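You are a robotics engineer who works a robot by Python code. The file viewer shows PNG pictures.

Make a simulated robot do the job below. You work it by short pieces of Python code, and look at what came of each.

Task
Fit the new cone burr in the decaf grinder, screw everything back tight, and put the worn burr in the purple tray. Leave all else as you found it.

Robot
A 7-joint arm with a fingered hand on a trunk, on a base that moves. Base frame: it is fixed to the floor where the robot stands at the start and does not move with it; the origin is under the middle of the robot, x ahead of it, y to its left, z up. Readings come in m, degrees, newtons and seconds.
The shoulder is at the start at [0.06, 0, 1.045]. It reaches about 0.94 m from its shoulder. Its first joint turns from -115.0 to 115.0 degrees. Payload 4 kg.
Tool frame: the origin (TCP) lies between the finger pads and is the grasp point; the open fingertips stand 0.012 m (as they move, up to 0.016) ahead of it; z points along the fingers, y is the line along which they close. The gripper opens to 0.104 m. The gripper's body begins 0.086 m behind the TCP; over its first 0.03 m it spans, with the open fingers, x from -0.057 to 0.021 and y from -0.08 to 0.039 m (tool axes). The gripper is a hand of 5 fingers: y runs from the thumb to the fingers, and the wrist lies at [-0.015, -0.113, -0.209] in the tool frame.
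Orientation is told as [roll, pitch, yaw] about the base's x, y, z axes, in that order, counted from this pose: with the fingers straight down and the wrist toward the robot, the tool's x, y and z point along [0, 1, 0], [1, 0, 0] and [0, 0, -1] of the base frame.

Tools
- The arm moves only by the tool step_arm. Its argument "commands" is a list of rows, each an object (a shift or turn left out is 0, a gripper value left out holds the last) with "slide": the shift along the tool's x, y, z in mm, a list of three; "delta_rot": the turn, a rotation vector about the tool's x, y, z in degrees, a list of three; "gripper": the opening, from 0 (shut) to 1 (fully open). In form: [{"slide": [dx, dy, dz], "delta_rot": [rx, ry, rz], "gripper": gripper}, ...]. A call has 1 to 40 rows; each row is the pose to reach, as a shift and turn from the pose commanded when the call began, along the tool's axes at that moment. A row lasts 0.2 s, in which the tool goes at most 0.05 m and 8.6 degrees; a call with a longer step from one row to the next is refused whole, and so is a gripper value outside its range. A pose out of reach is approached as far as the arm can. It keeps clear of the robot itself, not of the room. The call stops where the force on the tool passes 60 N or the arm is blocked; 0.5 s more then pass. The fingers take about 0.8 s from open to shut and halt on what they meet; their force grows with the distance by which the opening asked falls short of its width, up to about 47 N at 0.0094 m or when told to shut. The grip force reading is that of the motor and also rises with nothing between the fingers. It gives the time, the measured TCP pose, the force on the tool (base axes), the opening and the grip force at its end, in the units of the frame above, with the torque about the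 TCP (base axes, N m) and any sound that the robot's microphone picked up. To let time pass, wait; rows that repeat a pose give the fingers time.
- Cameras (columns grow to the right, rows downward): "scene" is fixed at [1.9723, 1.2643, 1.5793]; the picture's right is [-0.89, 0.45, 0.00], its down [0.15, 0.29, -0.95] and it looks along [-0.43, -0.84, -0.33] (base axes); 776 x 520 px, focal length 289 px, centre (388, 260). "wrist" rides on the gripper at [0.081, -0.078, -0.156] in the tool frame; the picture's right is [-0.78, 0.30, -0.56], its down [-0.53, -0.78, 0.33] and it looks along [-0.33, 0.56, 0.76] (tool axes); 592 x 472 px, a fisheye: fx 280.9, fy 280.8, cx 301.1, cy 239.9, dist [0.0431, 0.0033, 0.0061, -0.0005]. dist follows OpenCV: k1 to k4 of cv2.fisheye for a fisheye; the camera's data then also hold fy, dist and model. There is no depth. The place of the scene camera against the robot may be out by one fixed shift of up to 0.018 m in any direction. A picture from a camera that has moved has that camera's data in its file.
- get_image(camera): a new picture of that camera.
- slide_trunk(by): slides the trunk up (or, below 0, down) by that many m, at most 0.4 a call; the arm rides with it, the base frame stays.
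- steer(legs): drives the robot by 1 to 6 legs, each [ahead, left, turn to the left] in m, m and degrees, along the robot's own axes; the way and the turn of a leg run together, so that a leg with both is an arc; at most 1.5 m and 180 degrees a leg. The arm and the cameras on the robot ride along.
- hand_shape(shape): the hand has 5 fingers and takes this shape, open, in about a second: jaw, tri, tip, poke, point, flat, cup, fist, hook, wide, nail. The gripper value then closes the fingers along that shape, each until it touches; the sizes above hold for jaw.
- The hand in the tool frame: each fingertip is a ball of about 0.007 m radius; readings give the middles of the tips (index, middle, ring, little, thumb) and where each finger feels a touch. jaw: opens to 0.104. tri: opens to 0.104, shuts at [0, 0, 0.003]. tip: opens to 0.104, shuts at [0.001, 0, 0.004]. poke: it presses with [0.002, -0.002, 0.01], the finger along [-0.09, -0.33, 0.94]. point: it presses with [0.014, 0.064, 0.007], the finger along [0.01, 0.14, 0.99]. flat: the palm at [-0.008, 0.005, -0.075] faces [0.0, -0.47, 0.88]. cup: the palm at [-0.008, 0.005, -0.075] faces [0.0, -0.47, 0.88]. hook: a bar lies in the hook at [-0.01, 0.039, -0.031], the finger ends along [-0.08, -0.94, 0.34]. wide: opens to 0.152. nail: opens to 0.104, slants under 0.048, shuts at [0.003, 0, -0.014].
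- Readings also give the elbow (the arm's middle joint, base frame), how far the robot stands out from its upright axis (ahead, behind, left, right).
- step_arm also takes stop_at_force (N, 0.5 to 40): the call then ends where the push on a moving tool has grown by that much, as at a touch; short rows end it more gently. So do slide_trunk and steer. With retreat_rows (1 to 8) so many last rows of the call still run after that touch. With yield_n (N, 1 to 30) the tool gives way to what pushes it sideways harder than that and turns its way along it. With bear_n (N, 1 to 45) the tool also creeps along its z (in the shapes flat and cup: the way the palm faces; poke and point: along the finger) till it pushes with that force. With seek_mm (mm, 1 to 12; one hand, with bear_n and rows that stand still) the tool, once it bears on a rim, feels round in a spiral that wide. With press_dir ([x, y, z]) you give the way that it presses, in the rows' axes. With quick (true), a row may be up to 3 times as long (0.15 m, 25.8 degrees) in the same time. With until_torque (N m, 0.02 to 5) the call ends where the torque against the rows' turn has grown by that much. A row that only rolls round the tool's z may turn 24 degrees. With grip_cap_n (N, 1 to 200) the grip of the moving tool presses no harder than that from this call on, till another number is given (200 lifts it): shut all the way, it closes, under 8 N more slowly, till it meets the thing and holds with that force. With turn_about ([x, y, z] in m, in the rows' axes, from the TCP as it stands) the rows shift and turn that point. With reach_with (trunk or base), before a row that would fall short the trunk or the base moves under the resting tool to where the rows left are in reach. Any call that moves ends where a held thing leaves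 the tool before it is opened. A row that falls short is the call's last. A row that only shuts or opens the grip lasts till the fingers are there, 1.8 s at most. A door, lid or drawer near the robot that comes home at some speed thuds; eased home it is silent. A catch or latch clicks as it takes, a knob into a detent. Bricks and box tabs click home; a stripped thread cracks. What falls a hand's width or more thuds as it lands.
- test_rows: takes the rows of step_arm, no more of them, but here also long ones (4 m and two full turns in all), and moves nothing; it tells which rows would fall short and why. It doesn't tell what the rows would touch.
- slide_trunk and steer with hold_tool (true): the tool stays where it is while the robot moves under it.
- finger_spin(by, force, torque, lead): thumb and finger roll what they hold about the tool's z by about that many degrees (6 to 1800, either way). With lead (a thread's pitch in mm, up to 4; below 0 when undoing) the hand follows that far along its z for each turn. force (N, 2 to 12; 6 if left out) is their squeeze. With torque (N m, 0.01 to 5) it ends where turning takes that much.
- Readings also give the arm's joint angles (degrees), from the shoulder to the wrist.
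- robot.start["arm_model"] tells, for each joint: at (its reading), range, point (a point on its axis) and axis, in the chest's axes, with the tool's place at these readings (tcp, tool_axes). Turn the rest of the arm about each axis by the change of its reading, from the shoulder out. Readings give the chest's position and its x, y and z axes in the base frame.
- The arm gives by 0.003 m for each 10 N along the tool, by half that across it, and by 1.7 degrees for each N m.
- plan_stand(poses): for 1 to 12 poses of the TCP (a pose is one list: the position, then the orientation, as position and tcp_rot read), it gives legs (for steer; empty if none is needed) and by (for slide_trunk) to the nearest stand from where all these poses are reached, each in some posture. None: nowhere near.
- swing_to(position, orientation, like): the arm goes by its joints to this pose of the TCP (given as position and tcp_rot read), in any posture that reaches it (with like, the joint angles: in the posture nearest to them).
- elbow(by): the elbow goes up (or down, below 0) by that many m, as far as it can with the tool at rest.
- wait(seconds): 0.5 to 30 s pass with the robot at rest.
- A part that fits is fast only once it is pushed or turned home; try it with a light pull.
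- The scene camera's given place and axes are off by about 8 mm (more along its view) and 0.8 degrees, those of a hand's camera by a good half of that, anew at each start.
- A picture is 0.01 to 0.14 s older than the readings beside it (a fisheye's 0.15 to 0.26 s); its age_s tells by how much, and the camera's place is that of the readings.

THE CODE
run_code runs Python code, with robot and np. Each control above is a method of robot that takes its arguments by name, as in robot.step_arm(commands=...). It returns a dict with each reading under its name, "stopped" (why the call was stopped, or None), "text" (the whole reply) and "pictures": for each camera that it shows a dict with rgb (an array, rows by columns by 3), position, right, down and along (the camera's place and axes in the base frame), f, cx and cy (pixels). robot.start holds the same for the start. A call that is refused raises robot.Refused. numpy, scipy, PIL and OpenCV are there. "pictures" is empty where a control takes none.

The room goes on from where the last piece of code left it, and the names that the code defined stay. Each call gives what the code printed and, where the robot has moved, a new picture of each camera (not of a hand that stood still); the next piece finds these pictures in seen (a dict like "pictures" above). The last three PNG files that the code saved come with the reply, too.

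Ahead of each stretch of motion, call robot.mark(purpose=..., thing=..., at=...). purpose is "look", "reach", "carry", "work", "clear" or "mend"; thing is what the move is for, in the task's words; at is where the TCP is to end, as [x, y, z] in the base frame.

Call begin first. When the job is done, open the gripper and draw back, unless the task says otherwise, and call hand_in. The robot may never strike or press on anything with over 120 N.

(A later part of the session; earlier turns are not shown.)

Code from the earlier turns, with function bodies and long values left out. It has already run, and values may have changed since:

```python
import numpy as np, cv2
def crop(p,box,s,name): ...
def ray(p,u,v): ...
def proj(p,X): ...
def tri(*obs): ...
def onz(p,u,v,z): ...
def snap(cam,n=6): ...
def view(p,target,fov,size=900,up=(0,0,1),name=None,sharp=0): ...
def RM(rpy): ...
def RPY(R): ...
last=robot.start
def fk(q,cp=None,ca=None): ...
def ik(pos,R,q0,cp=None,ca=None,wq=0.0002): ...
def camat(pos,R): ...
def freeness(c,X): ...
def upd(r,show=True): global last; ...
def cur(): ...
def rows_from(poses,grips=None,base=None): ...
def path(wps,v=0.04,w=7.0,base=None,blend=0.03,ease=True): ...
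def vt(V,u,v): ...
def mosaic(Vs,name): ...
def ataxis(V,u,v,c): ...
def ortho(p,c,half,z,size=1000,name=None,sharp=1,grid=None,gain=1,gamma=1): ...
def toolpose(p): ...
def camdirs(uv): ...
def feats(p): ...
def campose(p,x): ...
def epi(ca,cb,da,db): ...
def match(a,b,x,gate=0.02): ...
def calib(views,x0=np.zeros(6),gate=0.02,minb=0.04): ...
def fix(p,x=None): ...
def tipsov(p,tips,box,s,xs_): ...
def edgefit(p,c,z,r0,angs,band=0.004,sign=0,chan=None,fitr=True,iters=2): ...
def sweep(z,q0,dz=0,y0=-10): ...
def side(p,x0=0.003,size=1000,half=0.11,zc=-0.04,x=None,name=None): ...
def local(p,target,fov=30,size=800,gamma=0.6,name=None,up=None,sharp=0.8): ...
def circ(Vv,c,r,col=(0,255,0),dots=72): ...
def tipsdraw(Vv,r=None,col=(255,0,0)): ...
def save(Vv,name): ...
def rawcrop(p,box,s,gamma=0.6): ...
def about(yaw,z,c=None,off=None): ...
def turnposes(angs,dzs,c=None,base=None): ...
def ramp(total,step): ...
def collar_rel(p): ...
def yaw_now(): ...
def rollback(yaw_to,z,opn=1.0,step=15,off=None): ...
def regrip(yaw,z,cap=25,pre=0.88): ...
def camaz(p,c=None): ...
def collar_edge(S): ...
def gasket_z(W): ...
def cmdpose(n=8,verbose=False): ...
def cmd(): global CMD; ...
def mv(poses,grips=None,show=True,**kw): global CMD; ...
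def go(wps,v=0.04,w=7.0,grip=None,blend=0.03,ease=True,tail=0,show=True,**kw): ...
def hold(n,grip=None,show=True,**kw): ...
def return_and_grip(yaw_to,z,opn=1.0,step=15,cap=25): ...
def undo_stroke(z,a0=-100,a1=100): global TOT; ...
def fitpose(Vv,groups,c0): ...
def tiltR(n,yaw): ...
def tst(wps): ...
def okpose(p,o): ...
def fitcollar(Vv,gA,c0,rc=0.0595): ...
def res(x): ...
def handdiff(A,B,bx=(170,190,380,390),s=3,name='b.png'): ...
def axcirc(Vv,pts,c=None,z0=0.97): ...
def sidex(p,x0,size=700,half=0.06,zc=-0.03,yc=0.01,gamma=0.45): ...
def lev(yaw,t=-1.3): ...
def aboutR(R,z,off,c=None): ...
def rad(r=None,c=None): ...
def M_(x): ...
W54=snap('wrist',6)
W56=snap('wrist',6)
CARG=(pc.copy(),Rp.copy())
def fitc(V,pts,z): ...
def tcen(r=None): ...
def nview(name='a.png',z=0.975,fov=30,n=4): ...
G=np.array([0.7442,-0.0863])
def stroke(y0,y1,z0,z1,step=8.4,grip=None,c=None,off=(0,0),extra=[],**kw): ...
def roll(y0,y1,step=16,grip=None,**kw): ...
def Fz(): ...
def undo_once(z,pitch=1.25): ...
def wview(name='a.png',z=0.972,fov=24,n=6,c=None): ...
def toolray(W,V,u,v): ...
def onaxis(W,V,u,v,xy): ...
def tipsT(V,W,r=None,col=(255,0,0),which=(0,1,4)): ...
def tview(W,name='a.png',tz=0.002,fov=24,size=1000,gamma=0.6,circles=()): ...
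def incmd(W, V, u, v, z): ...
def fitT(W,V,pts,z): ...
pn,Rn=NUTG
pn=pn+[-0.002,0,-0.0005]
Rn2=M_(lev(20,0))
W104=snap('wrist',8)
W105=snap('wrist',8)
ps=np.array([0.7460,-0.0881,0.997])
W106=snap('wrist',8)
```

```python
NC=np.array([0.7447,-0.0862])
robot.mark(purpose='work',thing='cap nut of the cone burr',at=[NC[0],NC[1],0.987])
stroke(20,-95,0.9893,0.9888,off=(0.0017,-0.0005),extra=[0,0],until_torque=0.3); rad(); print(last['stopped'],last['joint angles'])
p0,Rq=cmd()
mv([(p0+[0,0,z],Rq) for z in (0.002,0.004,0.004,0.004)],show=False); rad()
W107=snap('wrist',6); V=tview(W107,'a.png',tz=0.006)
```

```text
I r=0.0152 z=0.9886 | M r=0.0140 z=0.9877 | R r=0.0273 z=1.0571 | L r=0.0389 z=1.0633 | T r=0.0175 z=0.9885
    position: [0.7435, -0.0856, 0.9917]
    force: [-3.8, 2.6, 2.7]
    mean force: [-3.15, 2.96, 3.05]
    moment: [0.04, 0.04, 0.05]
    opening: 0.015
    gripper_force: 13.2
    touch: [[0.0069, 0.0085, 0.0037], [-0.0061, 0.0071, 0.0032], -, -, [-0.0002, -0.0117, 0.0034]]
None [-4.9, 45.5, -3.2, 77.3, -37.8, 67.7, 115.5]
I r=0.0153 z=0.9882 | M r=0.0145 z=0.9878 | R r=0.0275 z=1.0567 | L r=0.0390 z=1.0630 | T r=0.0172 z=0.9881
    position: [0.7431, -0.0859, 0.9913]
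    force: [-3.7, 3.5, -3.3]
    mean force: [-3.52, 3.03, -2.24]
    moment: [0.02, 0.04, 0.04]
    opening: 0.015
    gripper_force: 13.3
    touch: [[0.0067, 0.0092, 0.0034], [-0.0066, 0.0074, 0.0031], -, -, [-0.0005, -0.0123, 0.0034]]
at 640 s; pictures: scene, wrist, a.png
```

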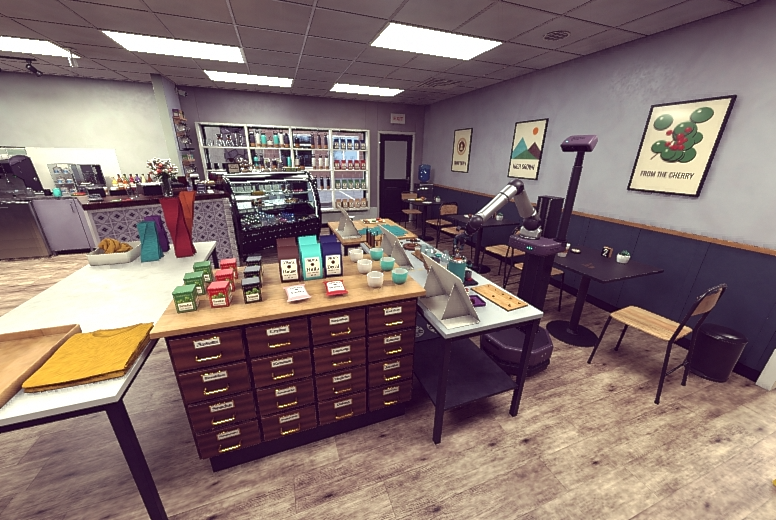

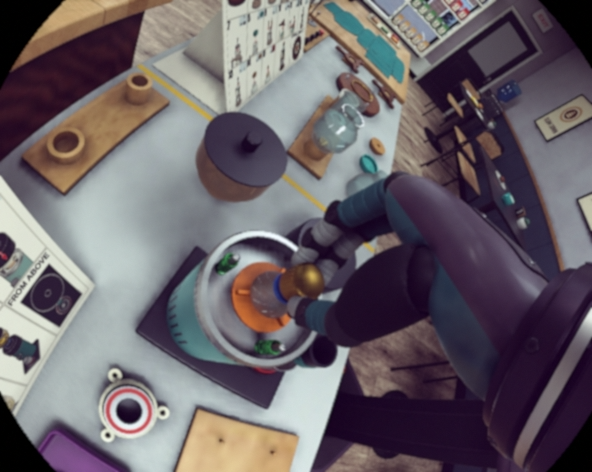

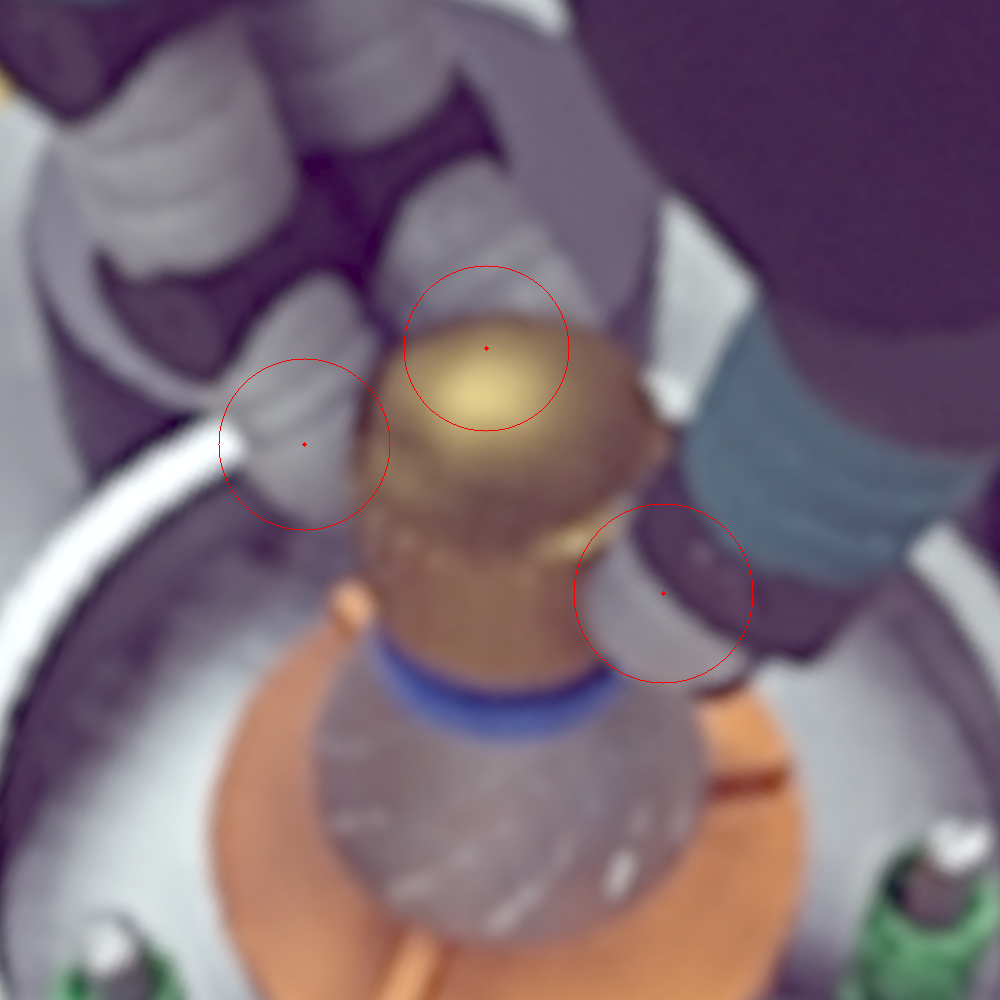

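```python
NC=np.array([0.7445,-0.0853]); NUT_D=115; yawn=-95
def doup_once(z,push=0.0008,cap=13,tq=0.25):
    global NUT_D,yawn
    robot.mark(purpose='work',thing='cap nut of the cone burr',at=[NC[0],NC[1],z-0.0005])
    p,Ry=cmd()
    mv([(np.r_[p[:2],min(p[2],z+0.001)],Ry),(np.r_[NC,z],Ry)],grips=[0.36,0.36],show=False)
    roll(yawn,90,step=16,grip=0.36)
    hold(2,grip=0.0,grip_cap_n=cap,show=False)
    t0=tcen()
    if t0 is None or len(t0)<3: print('bad grip'); rad(); yawn=90; return 'bad'
    stroke(90,-95,z,z-0.0005-push,extra=[0],until_torque=tq)
    yawn=RPY(cmd()[1])[2]; NUT_D+=90-yawn
    print(last['clock'],last['position'],last['force'],last['moment'],last['opening'],round(yawn),round(NUT_D),last['stopped'])
    return last['stopped']
zn=0.9890
for k in range(3):
    s=doup_once(zn); zn-=0.0005
    if s: break
W108=snap('wrist',6); V=tview(W108,'a.png',tz=0.006)
```

```text
651.5 [0.7442, -0.0842, 0.9895] [0.8, -2.0, 2.6] [-0.01, 0.0, -0.01] 0.0161 -95 300 None
665.1 [0.7453, -0.0844, 0.9878] [3.4, -2.4, -0.2] [-0.01, -0.03, 0.02] 0.0148 -95 485 None
679.6 [0.7444, -0.0853, 0.9878] [-1.2, -3.7, 0.5] [-0.02, 0.02, 0.06] 0.0162 -95 670 None
at 680 s; pictures: scene, wrist, a.png
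```

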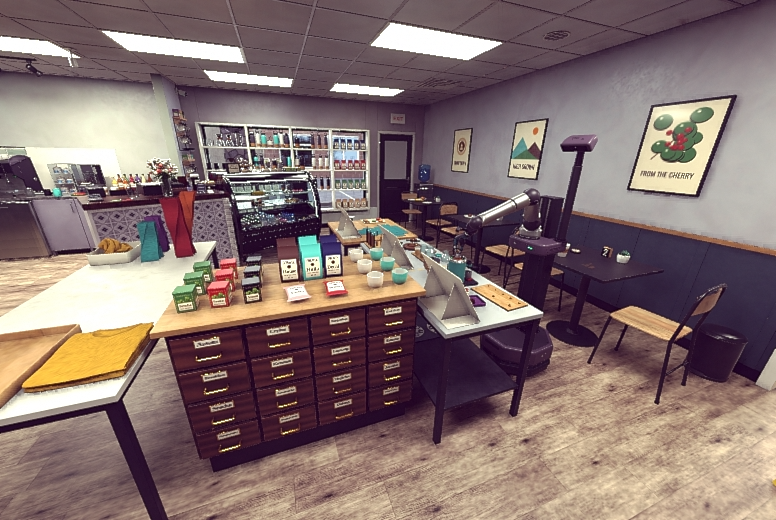

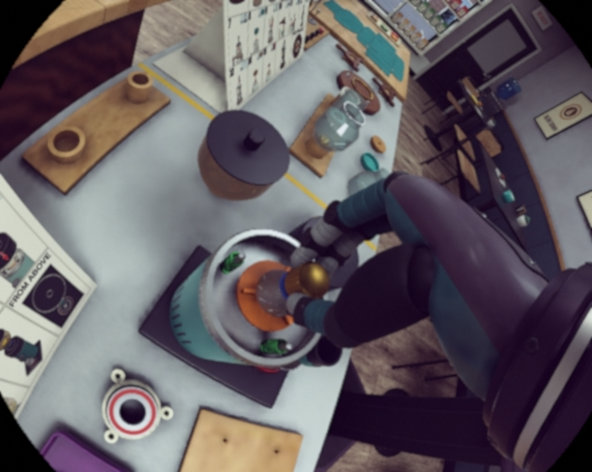

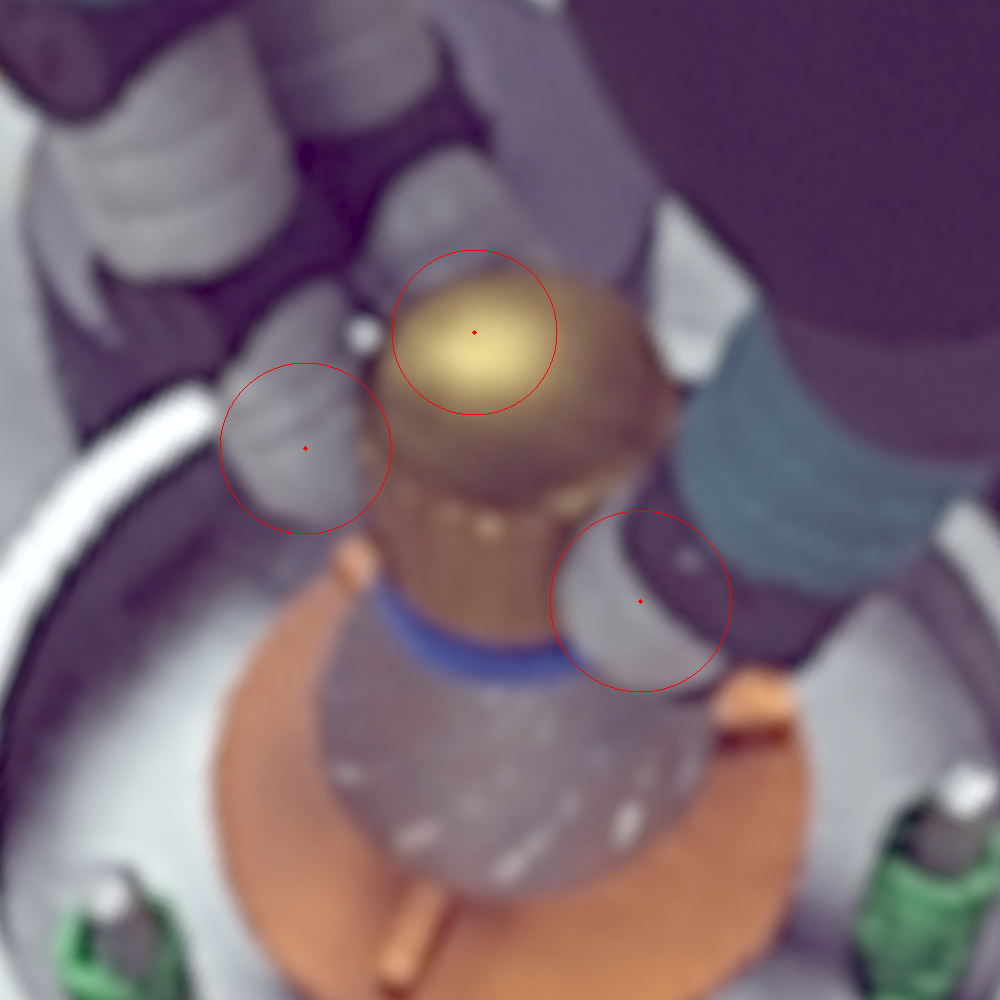

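```python
NC=np.array([0.7445,-0.0857]); zn=0.9878
for k in range(3):
    s=doup_once(zn,push=0.0003,cap=15,tq=0.2); zn-=0.0004
    if s: break
rad(); W109=snap('wrist',6); V=tview(W109,'a.png',tz=0.006)
```

```text
693.3 [0.7459, -0.0838, 0.9882] [4.8, 1.1, 0.6] [0.02, 0.03, 0.03] 0.0167 -95 855 None
707.6 [0.7437, -0.0844, 0.9857] [4.1, -1.3, 0.3] [-0.01, -0.04, 0.04] 0.0173 -95 1040 None
721.1 [0.7455, -0.0844, 0.9861] [2.5, 1.8, 0.5] [0.04, -0.03, -0.01] 0.0181 -95 1225 None
I r=0.0156 z=0.9821 | M r=0.0138 z=0.9831 | R r=0.0258 z=1.0522 | L r=0.0370 z=1.0575 | T r=0.0183 z=0.9833
    position: [0.7455, -0.0844, 0.9861]
    force: [2.5, 1.8, 0.5]
    moment: [0.04, -0.03, -0.01]
    opening: 0.0181
    gripper_force: 14.9
    touch: [[0.0058, 0.0093, 0.0039], [-0.0058, 0.0111, 0.0032], -, -, [-0.0002, -0.0108, 0.0014]]
at 721 s; pictures: scene, wrist, a.png
```

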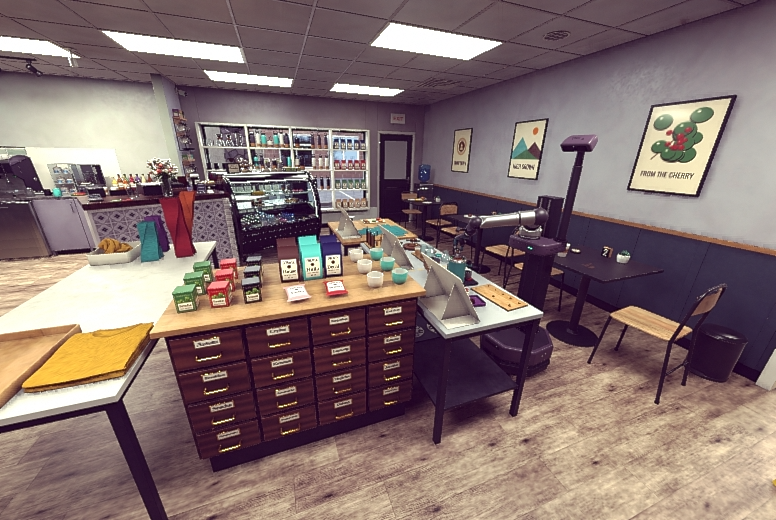

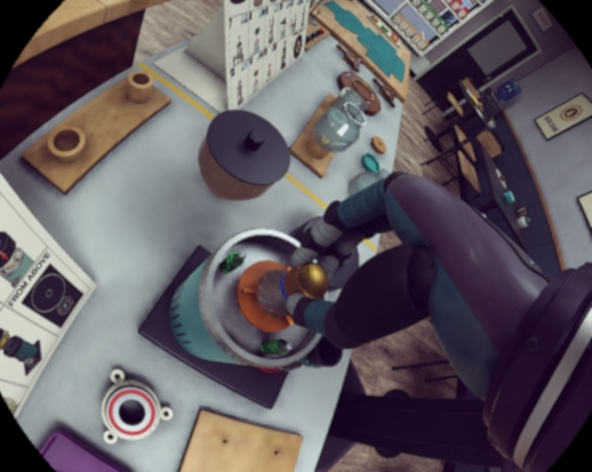

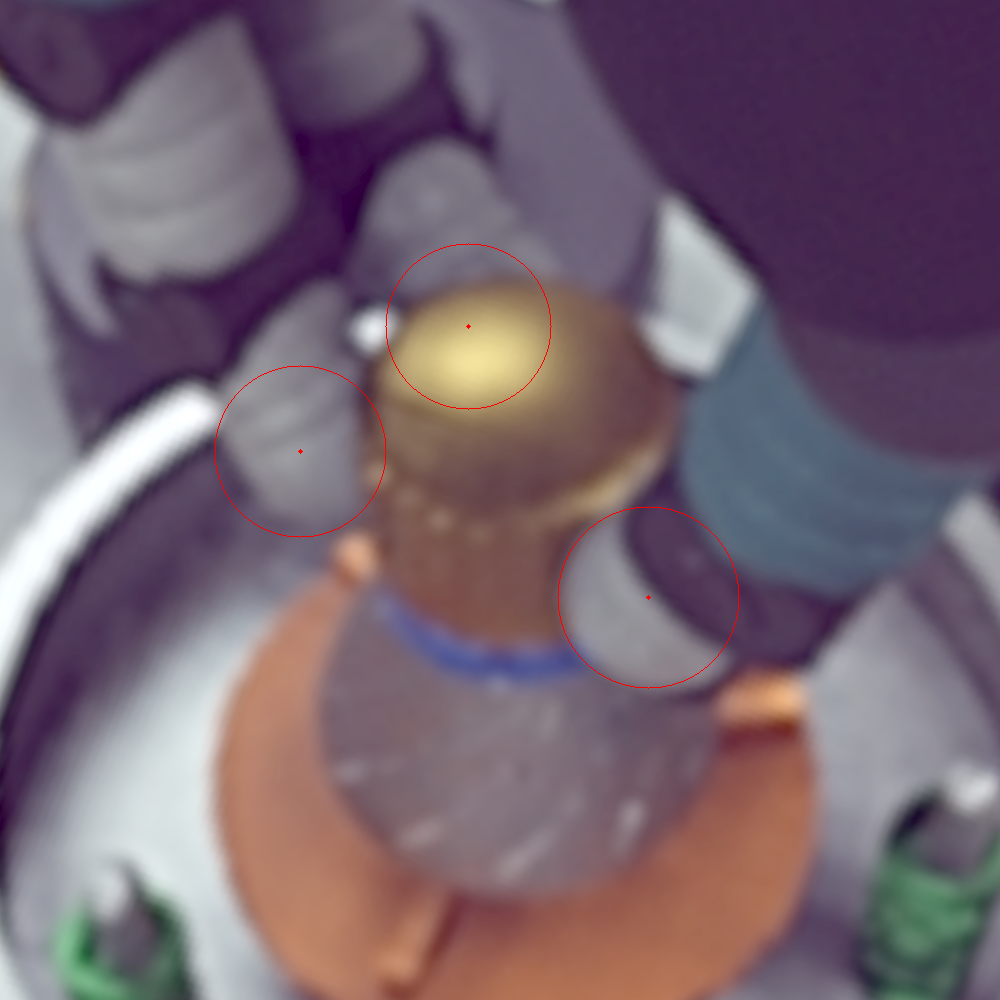

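```python
NC=np.array([0.7448,-0.0853]); zn=0.9865
s=doup_once(zn,push=0.0002,cap=22,tq=0.22)
rad(); W110=snap('wrist',6); V=tview(W110,'a.png',tz=0.006)
```

```text
734.4 [0.7445, -0.0838, 0.9851] [-1.4, -1.0, -0.3] [-0.07, -0.01, 0.04] 0.0127 -95 1410 None
I r=0.0140 z=0.9818 | M r=0.0141 z=0.9809 | R r=0.0262 z=1.0496 | L r=0.0381 z=1.0547 | T r=0.0191 z=0.9831
    position: [0.7445, -0.0838, 0.9851]
    force: [-1.4, -1.0, -0.3]
    moment: [-0.07, -0.01, 0.04]
    opening: 0.0127
    gripper_force: 21.9
    touch: [[0.006, 0.0103, 0.0051], [-0.0062, 0.0111, 0.0047], -, -, [0.0002, -0.0112, 0.0018]]
at 734 s; pictures: scene, wrist, a.png
```

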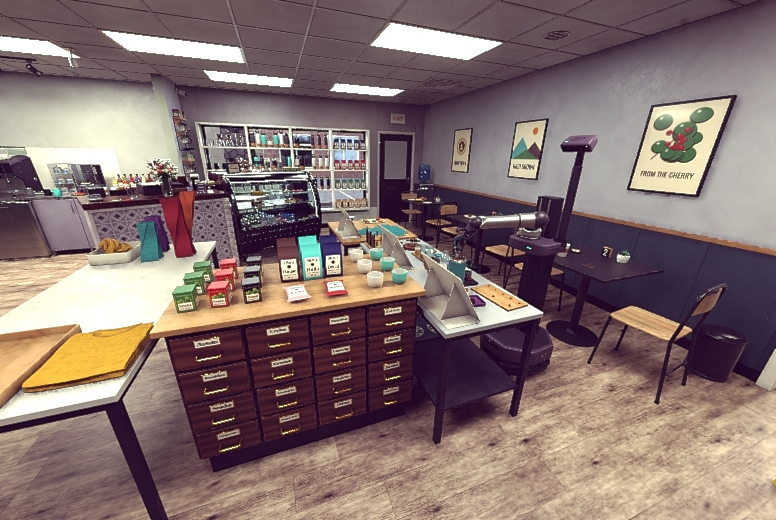

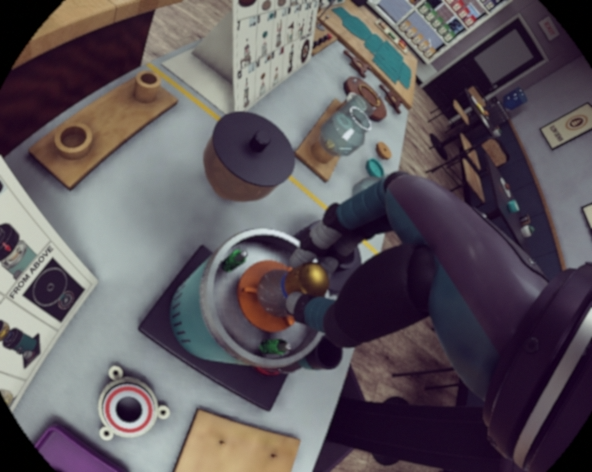

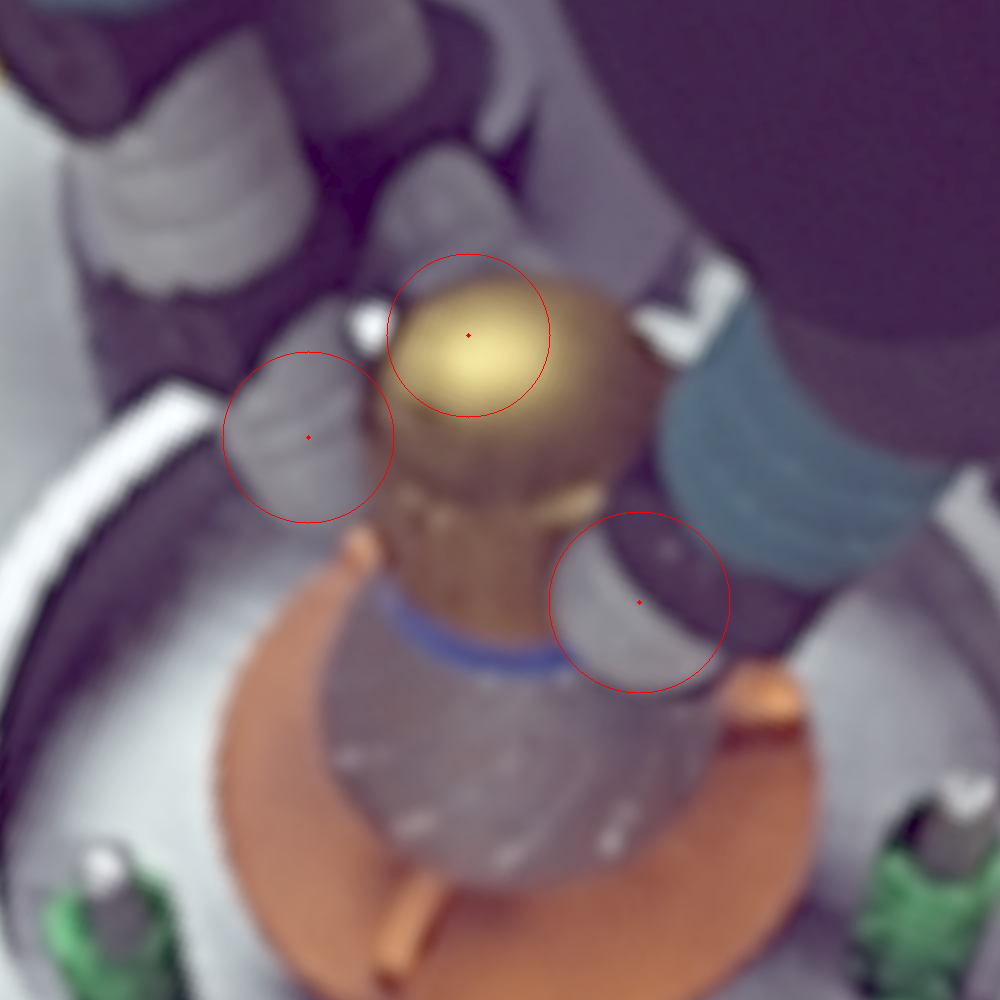

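```python
print(last['tcp_rot'],last['joint angles'])
zn=0.9860
s=doup_once(zn,push=0.0002,cap=22,tq=0.22)
rad(); print(last['tcp_rot'],last['joint angles']); W111=snap('wrist',6); V=tview(W111,'a.png',tz=0.006)
```

```text
[0.1, -0.1, -94.8] [-40.9, 75.8, -80.7, 76.8, 39.5, 68.3, 69.6]
745.5 [0.7442, -0.0852, 0.9855] [0.6, 0.4, 0.4] [0.03, -0.01, 0.19] 0.0154 22 1478 stopped in row 11: the torque grew by the amount asked; the commanded pose is now the measured one
I r=0.0161 z=0.9819 | M r=0.0158 z=0.9826 | R r=0.0251 z=1.0514 | L r=0.0366 z=1.0564 | T r=0.0139 z=0.9834
    position: [0.7442, -0.0852, 0.9855]
    force: [0.6, 0.4, 0.4]
    moment: [0.03, -0.01, 0.19]
    opening: 0.0154
    gripper_force: 22.1
    touch: [[0.0058, 0.0099, 0.0032], [-0.0051, 0.0099, 0.0053], -, -, [-0.003, -0.0114, 0.0009]]
    stopped in row 11: the torque grew by the amount asked; the commanded pose is now the measured one
[0.3, -0.2, 21.9] [19.6, 36.7, 2.8, 94.6, 50.4, 28.0, -80.6]
at 745 s; pictures: scene, wrist, a.png
```

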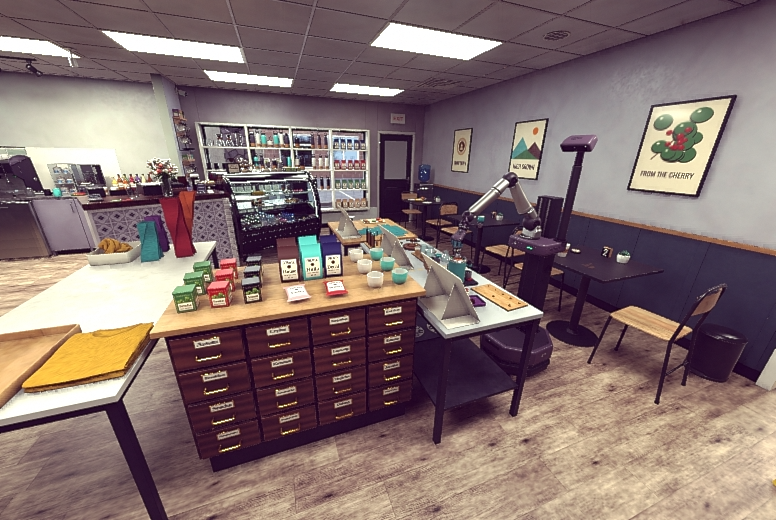

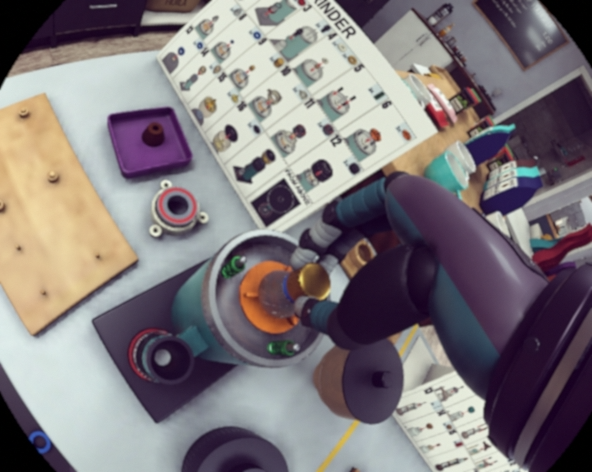

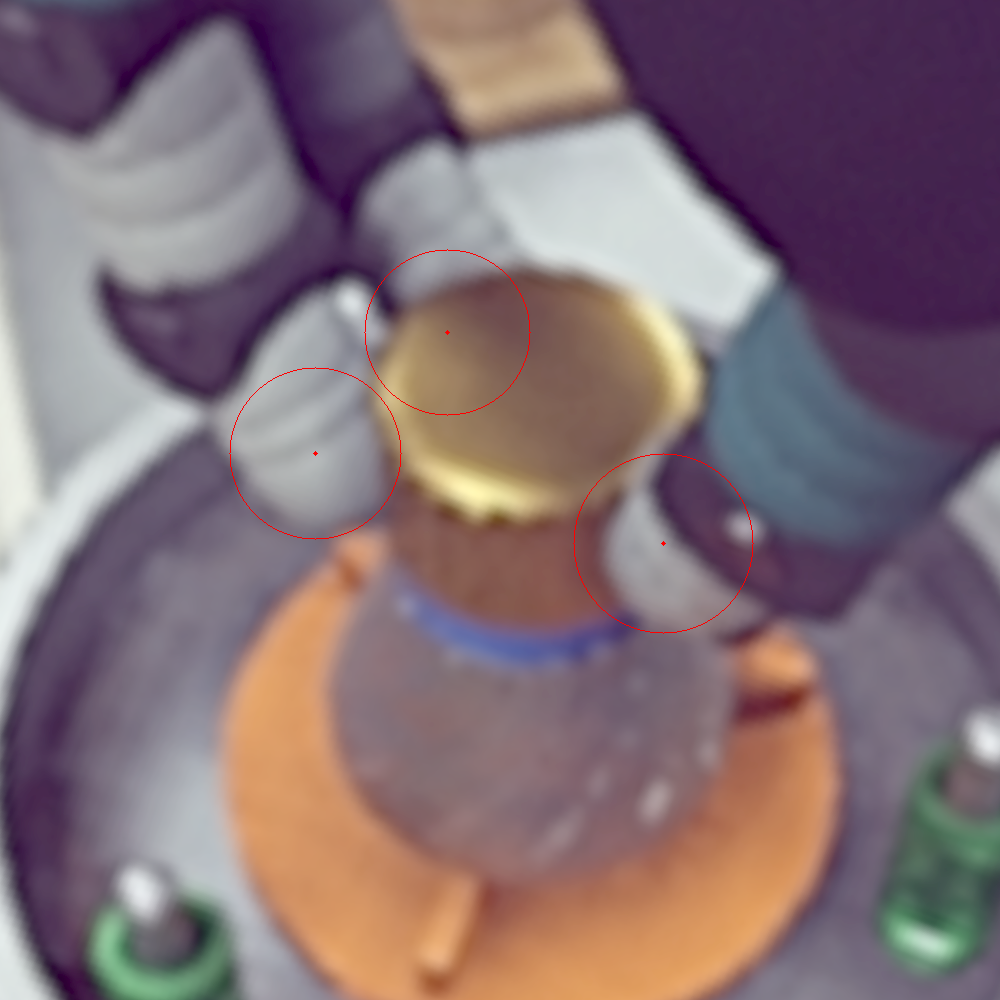

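```python
p0,Rq=cmd(); y=RPY(Rq)[2]; print(p0,y)
for k in range(3):
    poses=[(p0,M_(lev(y-d,0))) for d in (2.5,5,7.5,7.5)]
    mv(poses,show=False); y-=7.5
    print(round(y,1),last['tcp_rot'],last['force'],last['moment'],last['opening'],last['gripper_force'],last['fingertips'][0],last['fingertips'][1],last['fingertips'][4],[l for l in last['text'].split('\n') if 'sound' in l or 'hear' in l])
    if last['moment'][2]>0.36: break
W112=snap('wrist',6); V=tview(W112,'a.png',tz=0.006)
```

```text
[ 0.744  -0.0842  0.9854] 21.82325428870269
14.3 [0.0, 0.2, 15.0] [1.7, 1.4, 0.3] [0.04, -0.02, 0.41] 0.0156 22.0 [0.0079, 0.0124, 0.0026] [-0.0086, 0.0142, 0.0031] [-0.0027, -0.0153, 0.0021] []
at 747 s; pictures: scene, wrist, a.png
```

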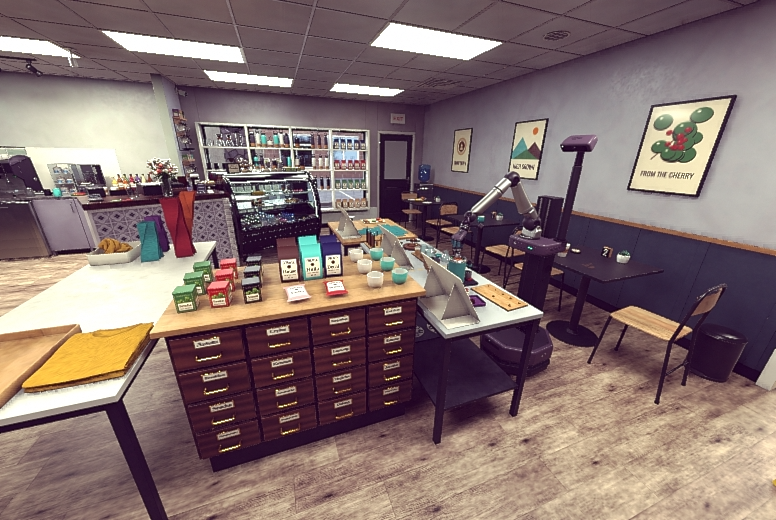

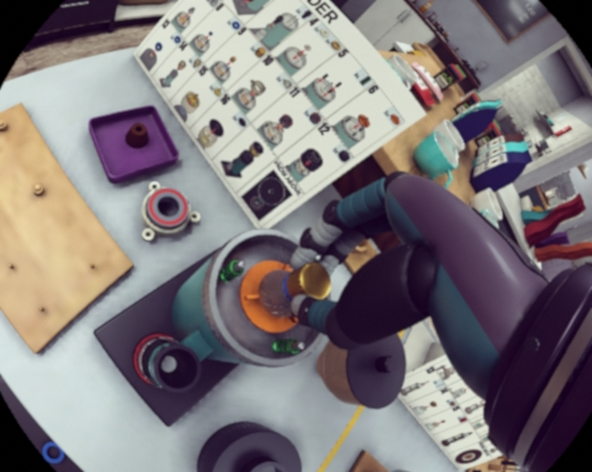

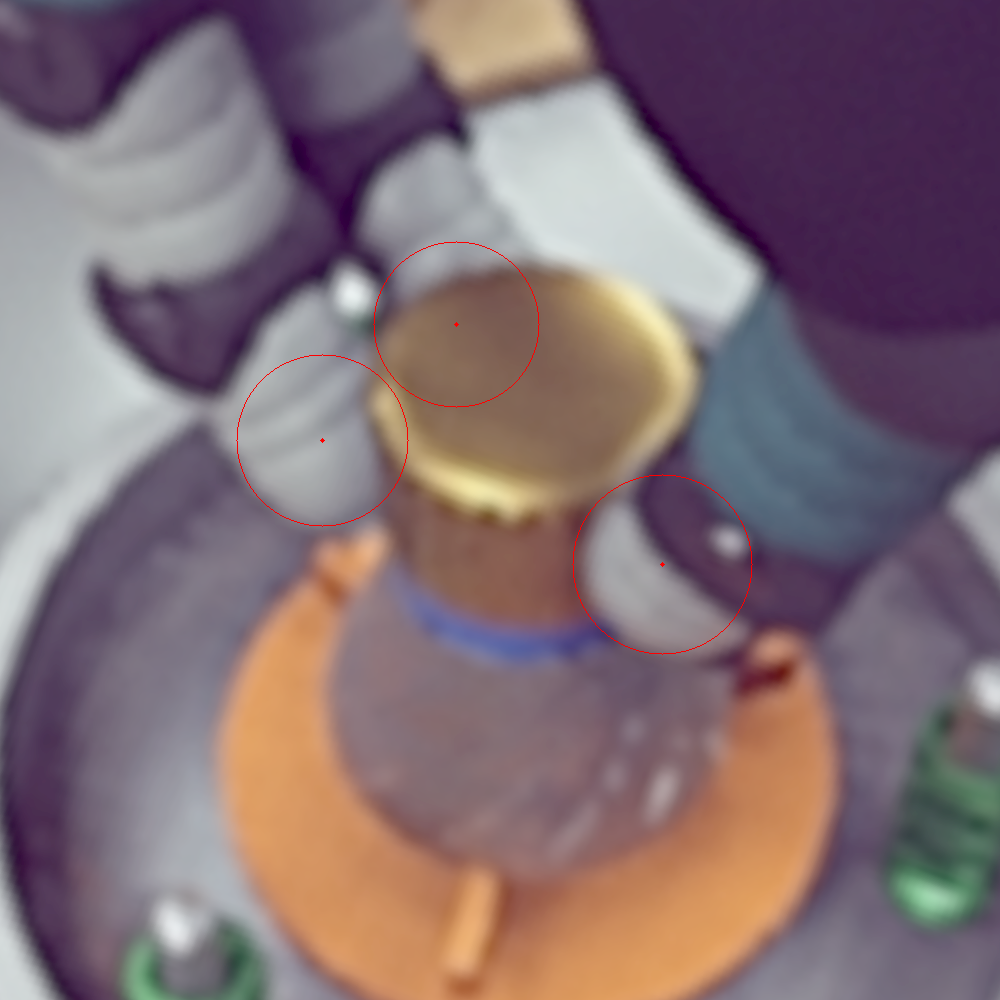

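```python
robot.mark(purpose='clear',thing='cap nut of the cone burr',at=[G[0],G[1],1.04])
p0,Rq=cmd()
hold(3,grip=0.42,show=False)
Rc=M_(lev(24.5))
go([(p0+[0,0,0.025],Rq),([G[0],G[1],1.035],M_(lev(15,-1)))],v=0.02,blend=0.01,grip=0.6,tail=1,show=False)
W113=snap('wrist',8); Vg=local(W113,[G[0],G[1],0.962],fov=32,size=1000,gamma=0.6,name='b.png'); C113=(cmd()[0].copy(),cmd()[1].copy())
pc=np.array([0.7995,0.062,0.7742]); Rp=CARG[1]
robot.mark(purpose='reach',thing='burr carrier with the ring burr',at=pc.tolist())
go([([0.775,0.0,1.04],M_(lev(0,-1.3))),([pc[0],pc[1],0.98],Rp),(pc+[0,0,0.04],Rp),(pc+[0,0,0.004],Rp)],v=0.028,blend=0.03,grip=0.76,tail=3,show=False); rad(c=pc); print(last['joint angles'],last['elbow'])
W114=snap('wrist',8); V=tview(W114,'a.png',tz=0.002,fov=42,size=900); V=tview(W56,'c.png',tz=0.002,fov=42,size=900)
```

```text
I r=0.0469 z=0.7756 | M r=0.0482 z=0.7758 | R r=0.0272 z=0.8332 | L r=0.0382 z=0.8407 | T r=0.0461 z=0.7750
    position: [0.7994, 0.0611, 0.7789]
    force: [0.7, 0.7, 0.3]
    mean force: [0.4, -0.03, -0.02]
    moment: [-0.02, 0.03, 0.01]
    opening: 0.0786
    gripper_force: 0.2
[-19.0, 66.9, -15.3, 84.7, 36.4, -6.3, -8.0] [0.4956, 0.1041, 1.2816]
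at 755 s; pictures: scene, wrist, b.png, a.png, c.png
```

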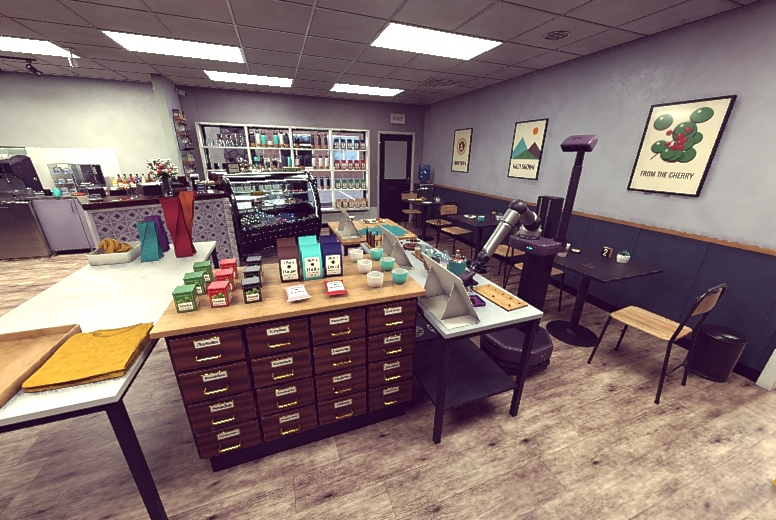

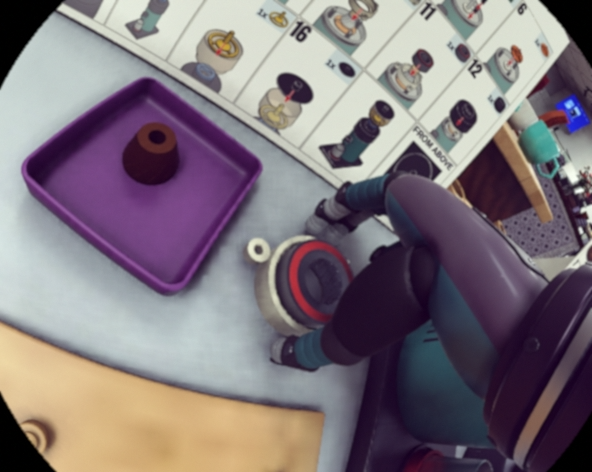

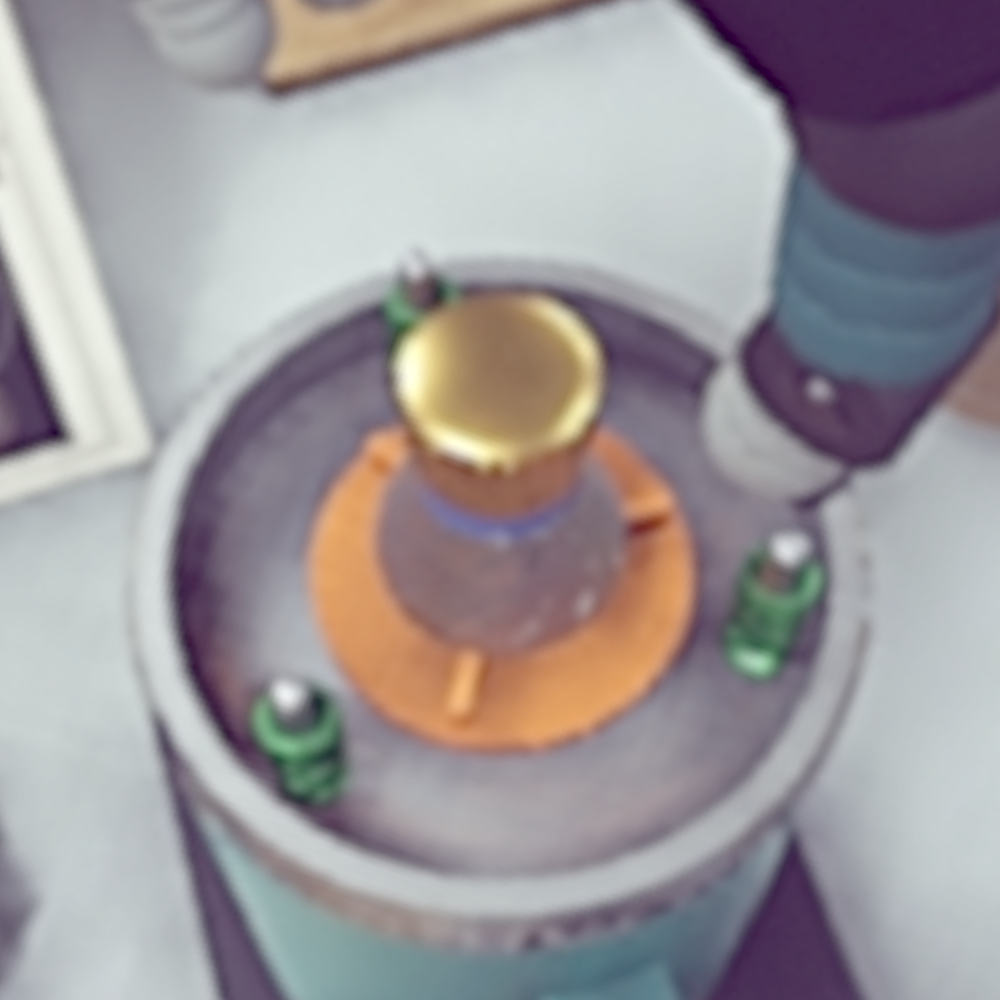

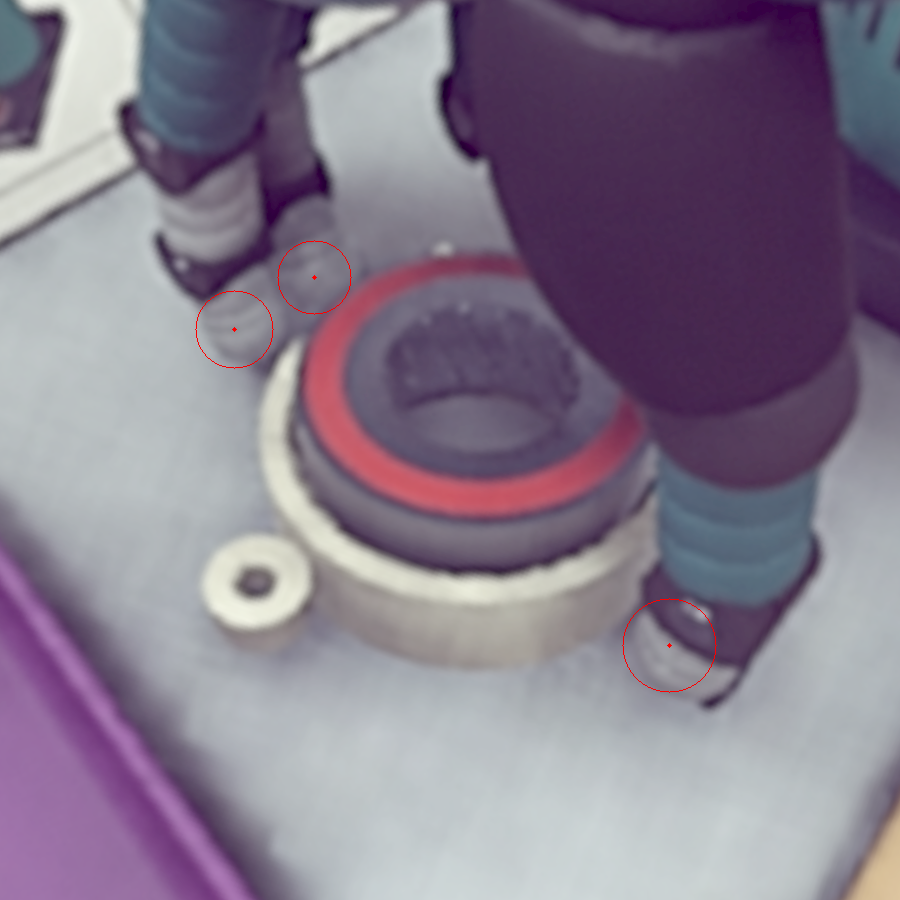

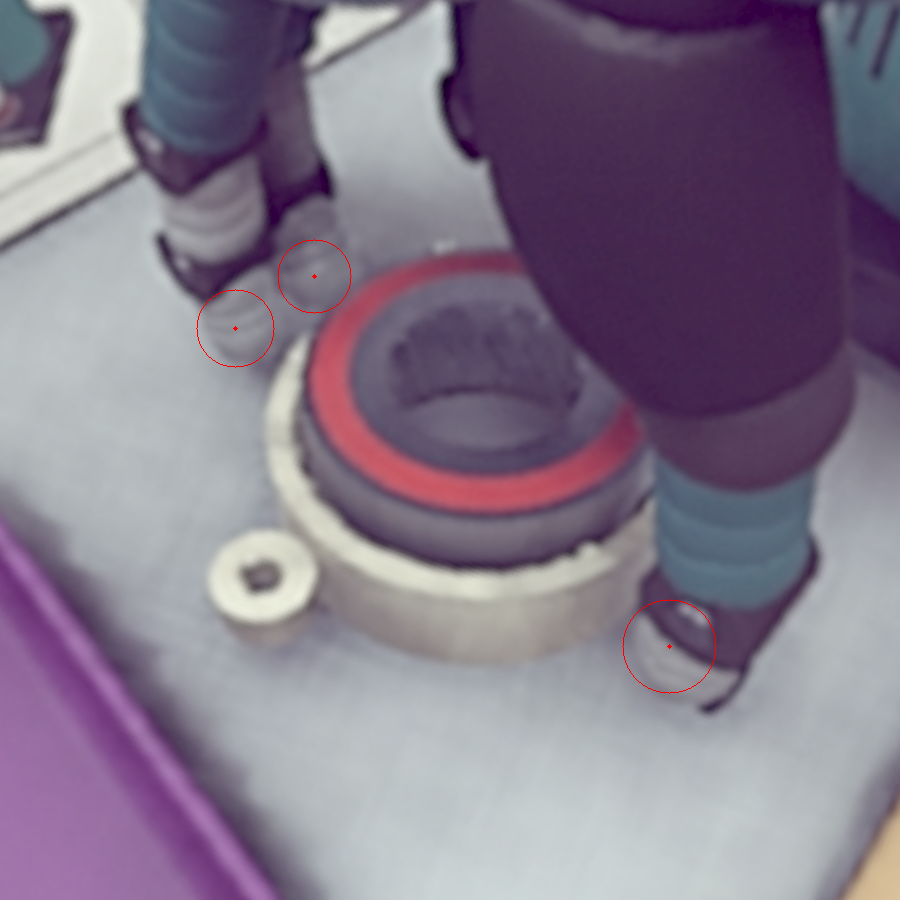

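```python
pc=np.array([0.7993,0.0612,0.7740])
go([(pc,Rp)],v=0.002,ease=False,grip=0.72,stop_at_force=2,show=False); print(last['stopped'],cmd()[0]); pc=cmd()[0].copy()
hold(2,grip=0.0,grip_cap_n=16,show=False); rad(c=pc); print(last['fingertips'])
robot.mark(purpose='carry',thing='burr carrier with the ring burr',at=[G[0],G[1],0.962])
mv([(pc+[0,0,z],Rp) for z in (0.002,0.006,0.012,0.018,0.02)],show=False); rad(c=pc); print(last['stopped'])
W115=snap('wrist',8); V=tview(W115,'a.png',tz=0.002,fov=42,size=900)
for nm,uv in [('A',(288,693)),('B',(790,548)),('C',(415,262))]:
    X=onz(Vg,*uv,0.962); o,d=toolray(W113,Vg,*uv); o=C113[0]+C113[1]@o; d=C113[1]@d; X2=o+d*(0.962-o[2])/d[2]
    print(nm,np.round(X,4),np.round(X2,4))
print(fitc(Vg,[(172,590),(215,440),(350,315),(530,280),(700,350),(825,600),(770,755),(620,862),(500,880),(340,845),(215,735)],0.9445))
```

```text
None [0.7993 0.0612 0.774 ]
I r=0.0351 z=0.7706 | M r=0.0376 z=0.7704 | R r=0.0279 z=0.8365 | L r=0.0376 z=0.8419 | T r=0.0386 z=0.7704
    position: [0.7981, 0.0611, 0.7741]
    force: [0.3, -0.3, 0.0]
    mean force: [0.14, -0.01, 0.07]
    moment: [0.04, -0.04, -0.01]
    opening: 0.0586
    gripper_force: 16.1
    touch: [[0.0075, 0.0312, 0.0045], [-0.0088, 0.032, 0.0038], -, -, [0.0009, -0.0331, 0.0034]]
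[[0.0092, 0.035, 0.0043], [-0.0092, 0.0374, 0.0046], [-0.0257, -0.0078, -0.0625], [-0.036, -0.0074, -0.0679], [0.0, -0.0375, 0.0028]]
I r=0.0371 z=0.7885 | M r=0.0392 z=0.7883 | R r=0.0248 z=0.8582 | L r=0.0370 z=0.8621 | T r=0.0367 z=0.7885
    position: [0.8001, 0.0614, 0.7921]
    force: [0.7, 0.0, -2.7]
    moment: [0.03, 0.01, -0.03]
    opening: 0.0585
    gripper_force: 15.9
    touch: [[0.0077, 0.031, 0.0042], [-0.0081, 0.0322, 0.004], -, -, [-0.0004, -0.0321, 0.0022]]
None
A [ 0.732  -0.0476  0.962 ] [ 0.732  -0.0482  0.962 ]
B [ 0.7184 -0.1181  0.962 ] [ 0.7182 -0.1188  0.962 ]
C [ 0.7864 -0.0945  0.962 ] [ 0.7865 -0.0952  0.962 ]
(array([ 0.7441, -0.0862,  0.0493]), array([-0.4, -0.8,  0.3,  1.2, -0.7, -0.6,  0.2,  0.3,  0. ,  0.3,  0.1]))
at 759 s; pictures: scene, wrist, a.png
```

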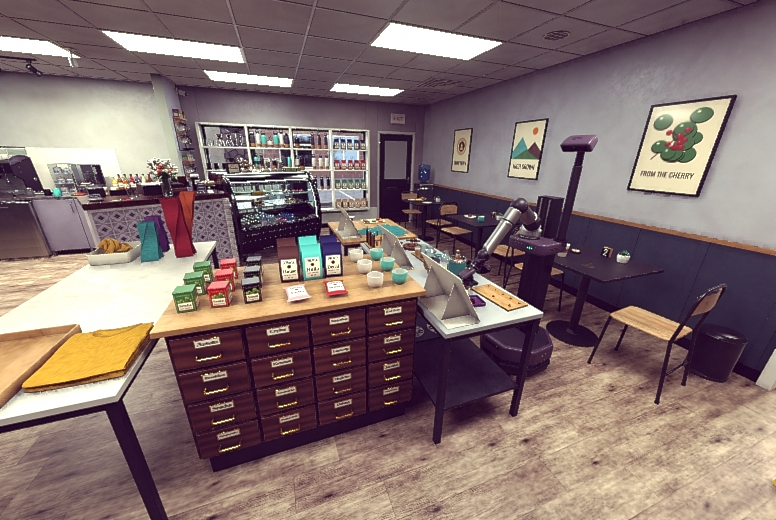

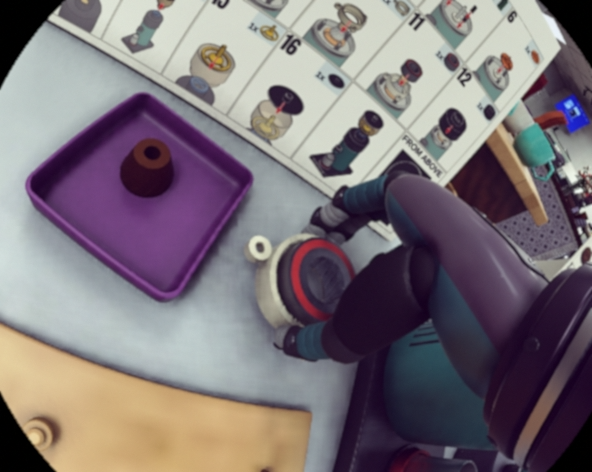

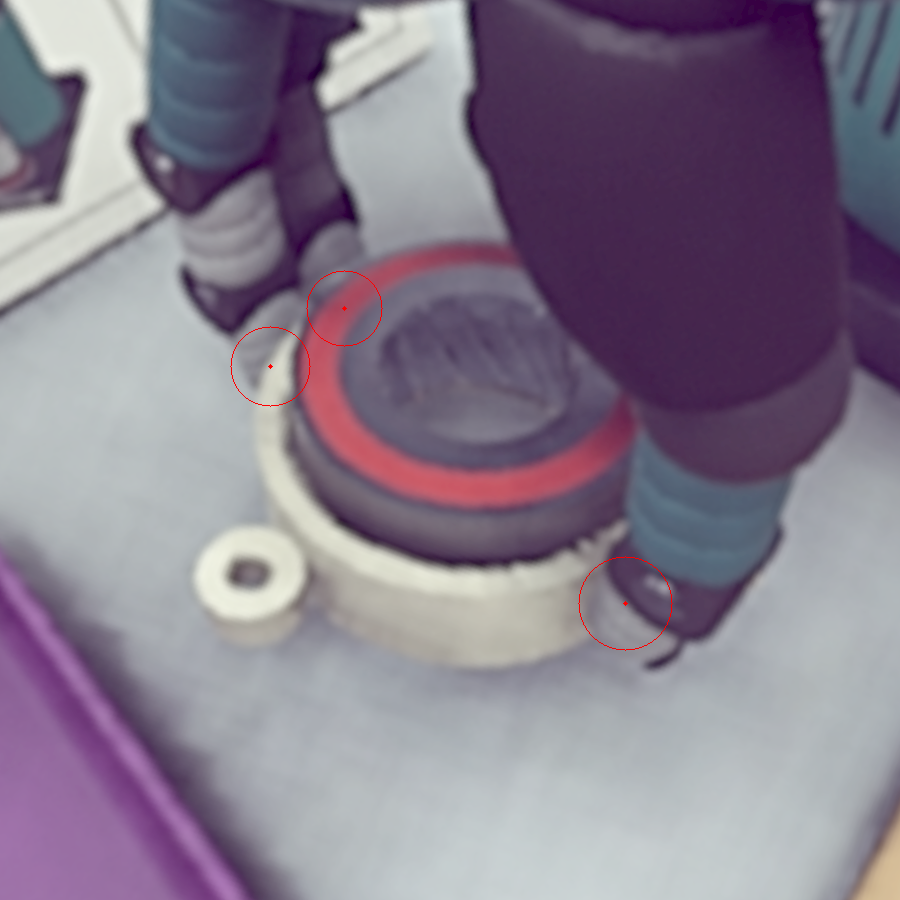

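```python
V4=tview(W54,'b.png',tz=0.002,fov=42,size=900)
def ptT(W,V,u,v,z):
    o,d=toolray(W,V,u,v); return np.round(o+d*(z-o[2])/d[2],4)
for dz in (-0.002,0,0.002):
    c1=fitT(W115,V,[(300,375),(325,440),(400,492),(480,507),(570,490),(630,440),(330,305),(400,255),(480,241)],-0.015+dz)
    c2=fitT(W115,V,[(256,430),(275,510),(345,575),(480,600),(570,583),(270,370)],-0.006+dz)
    e=ptT(W115,V,248,572,0.002+dz)
    print(dz,c1,c2,e,np.hypot(*(e[:2]-c1[:2])),np.degrees(np.arctan2(e[0]-c1[0],e[1]-c1[1])))
```

```text
-0.002 [-0.0039 -0.0014  0.0259] [ 0.     -0.0029  0.0316] [0.0379 0.0023 0.    ] 0.04196343646557084 84.94154787573629
0 [-0.0052 -0.0002  0.0263] [-0.0011 -0.0017  0.0321] [0.0374 0.0034 0.002 ] 0.04275184206557654 85.16958004171006
0.002 [-0.0065  0.0011  0.0267] [-0.0023 -0.0006  0.0326] [0.0368 0.0046 0.004 ] 0.043441224660453574 85.37874859798586
at 759 s; pictures: b.png
```

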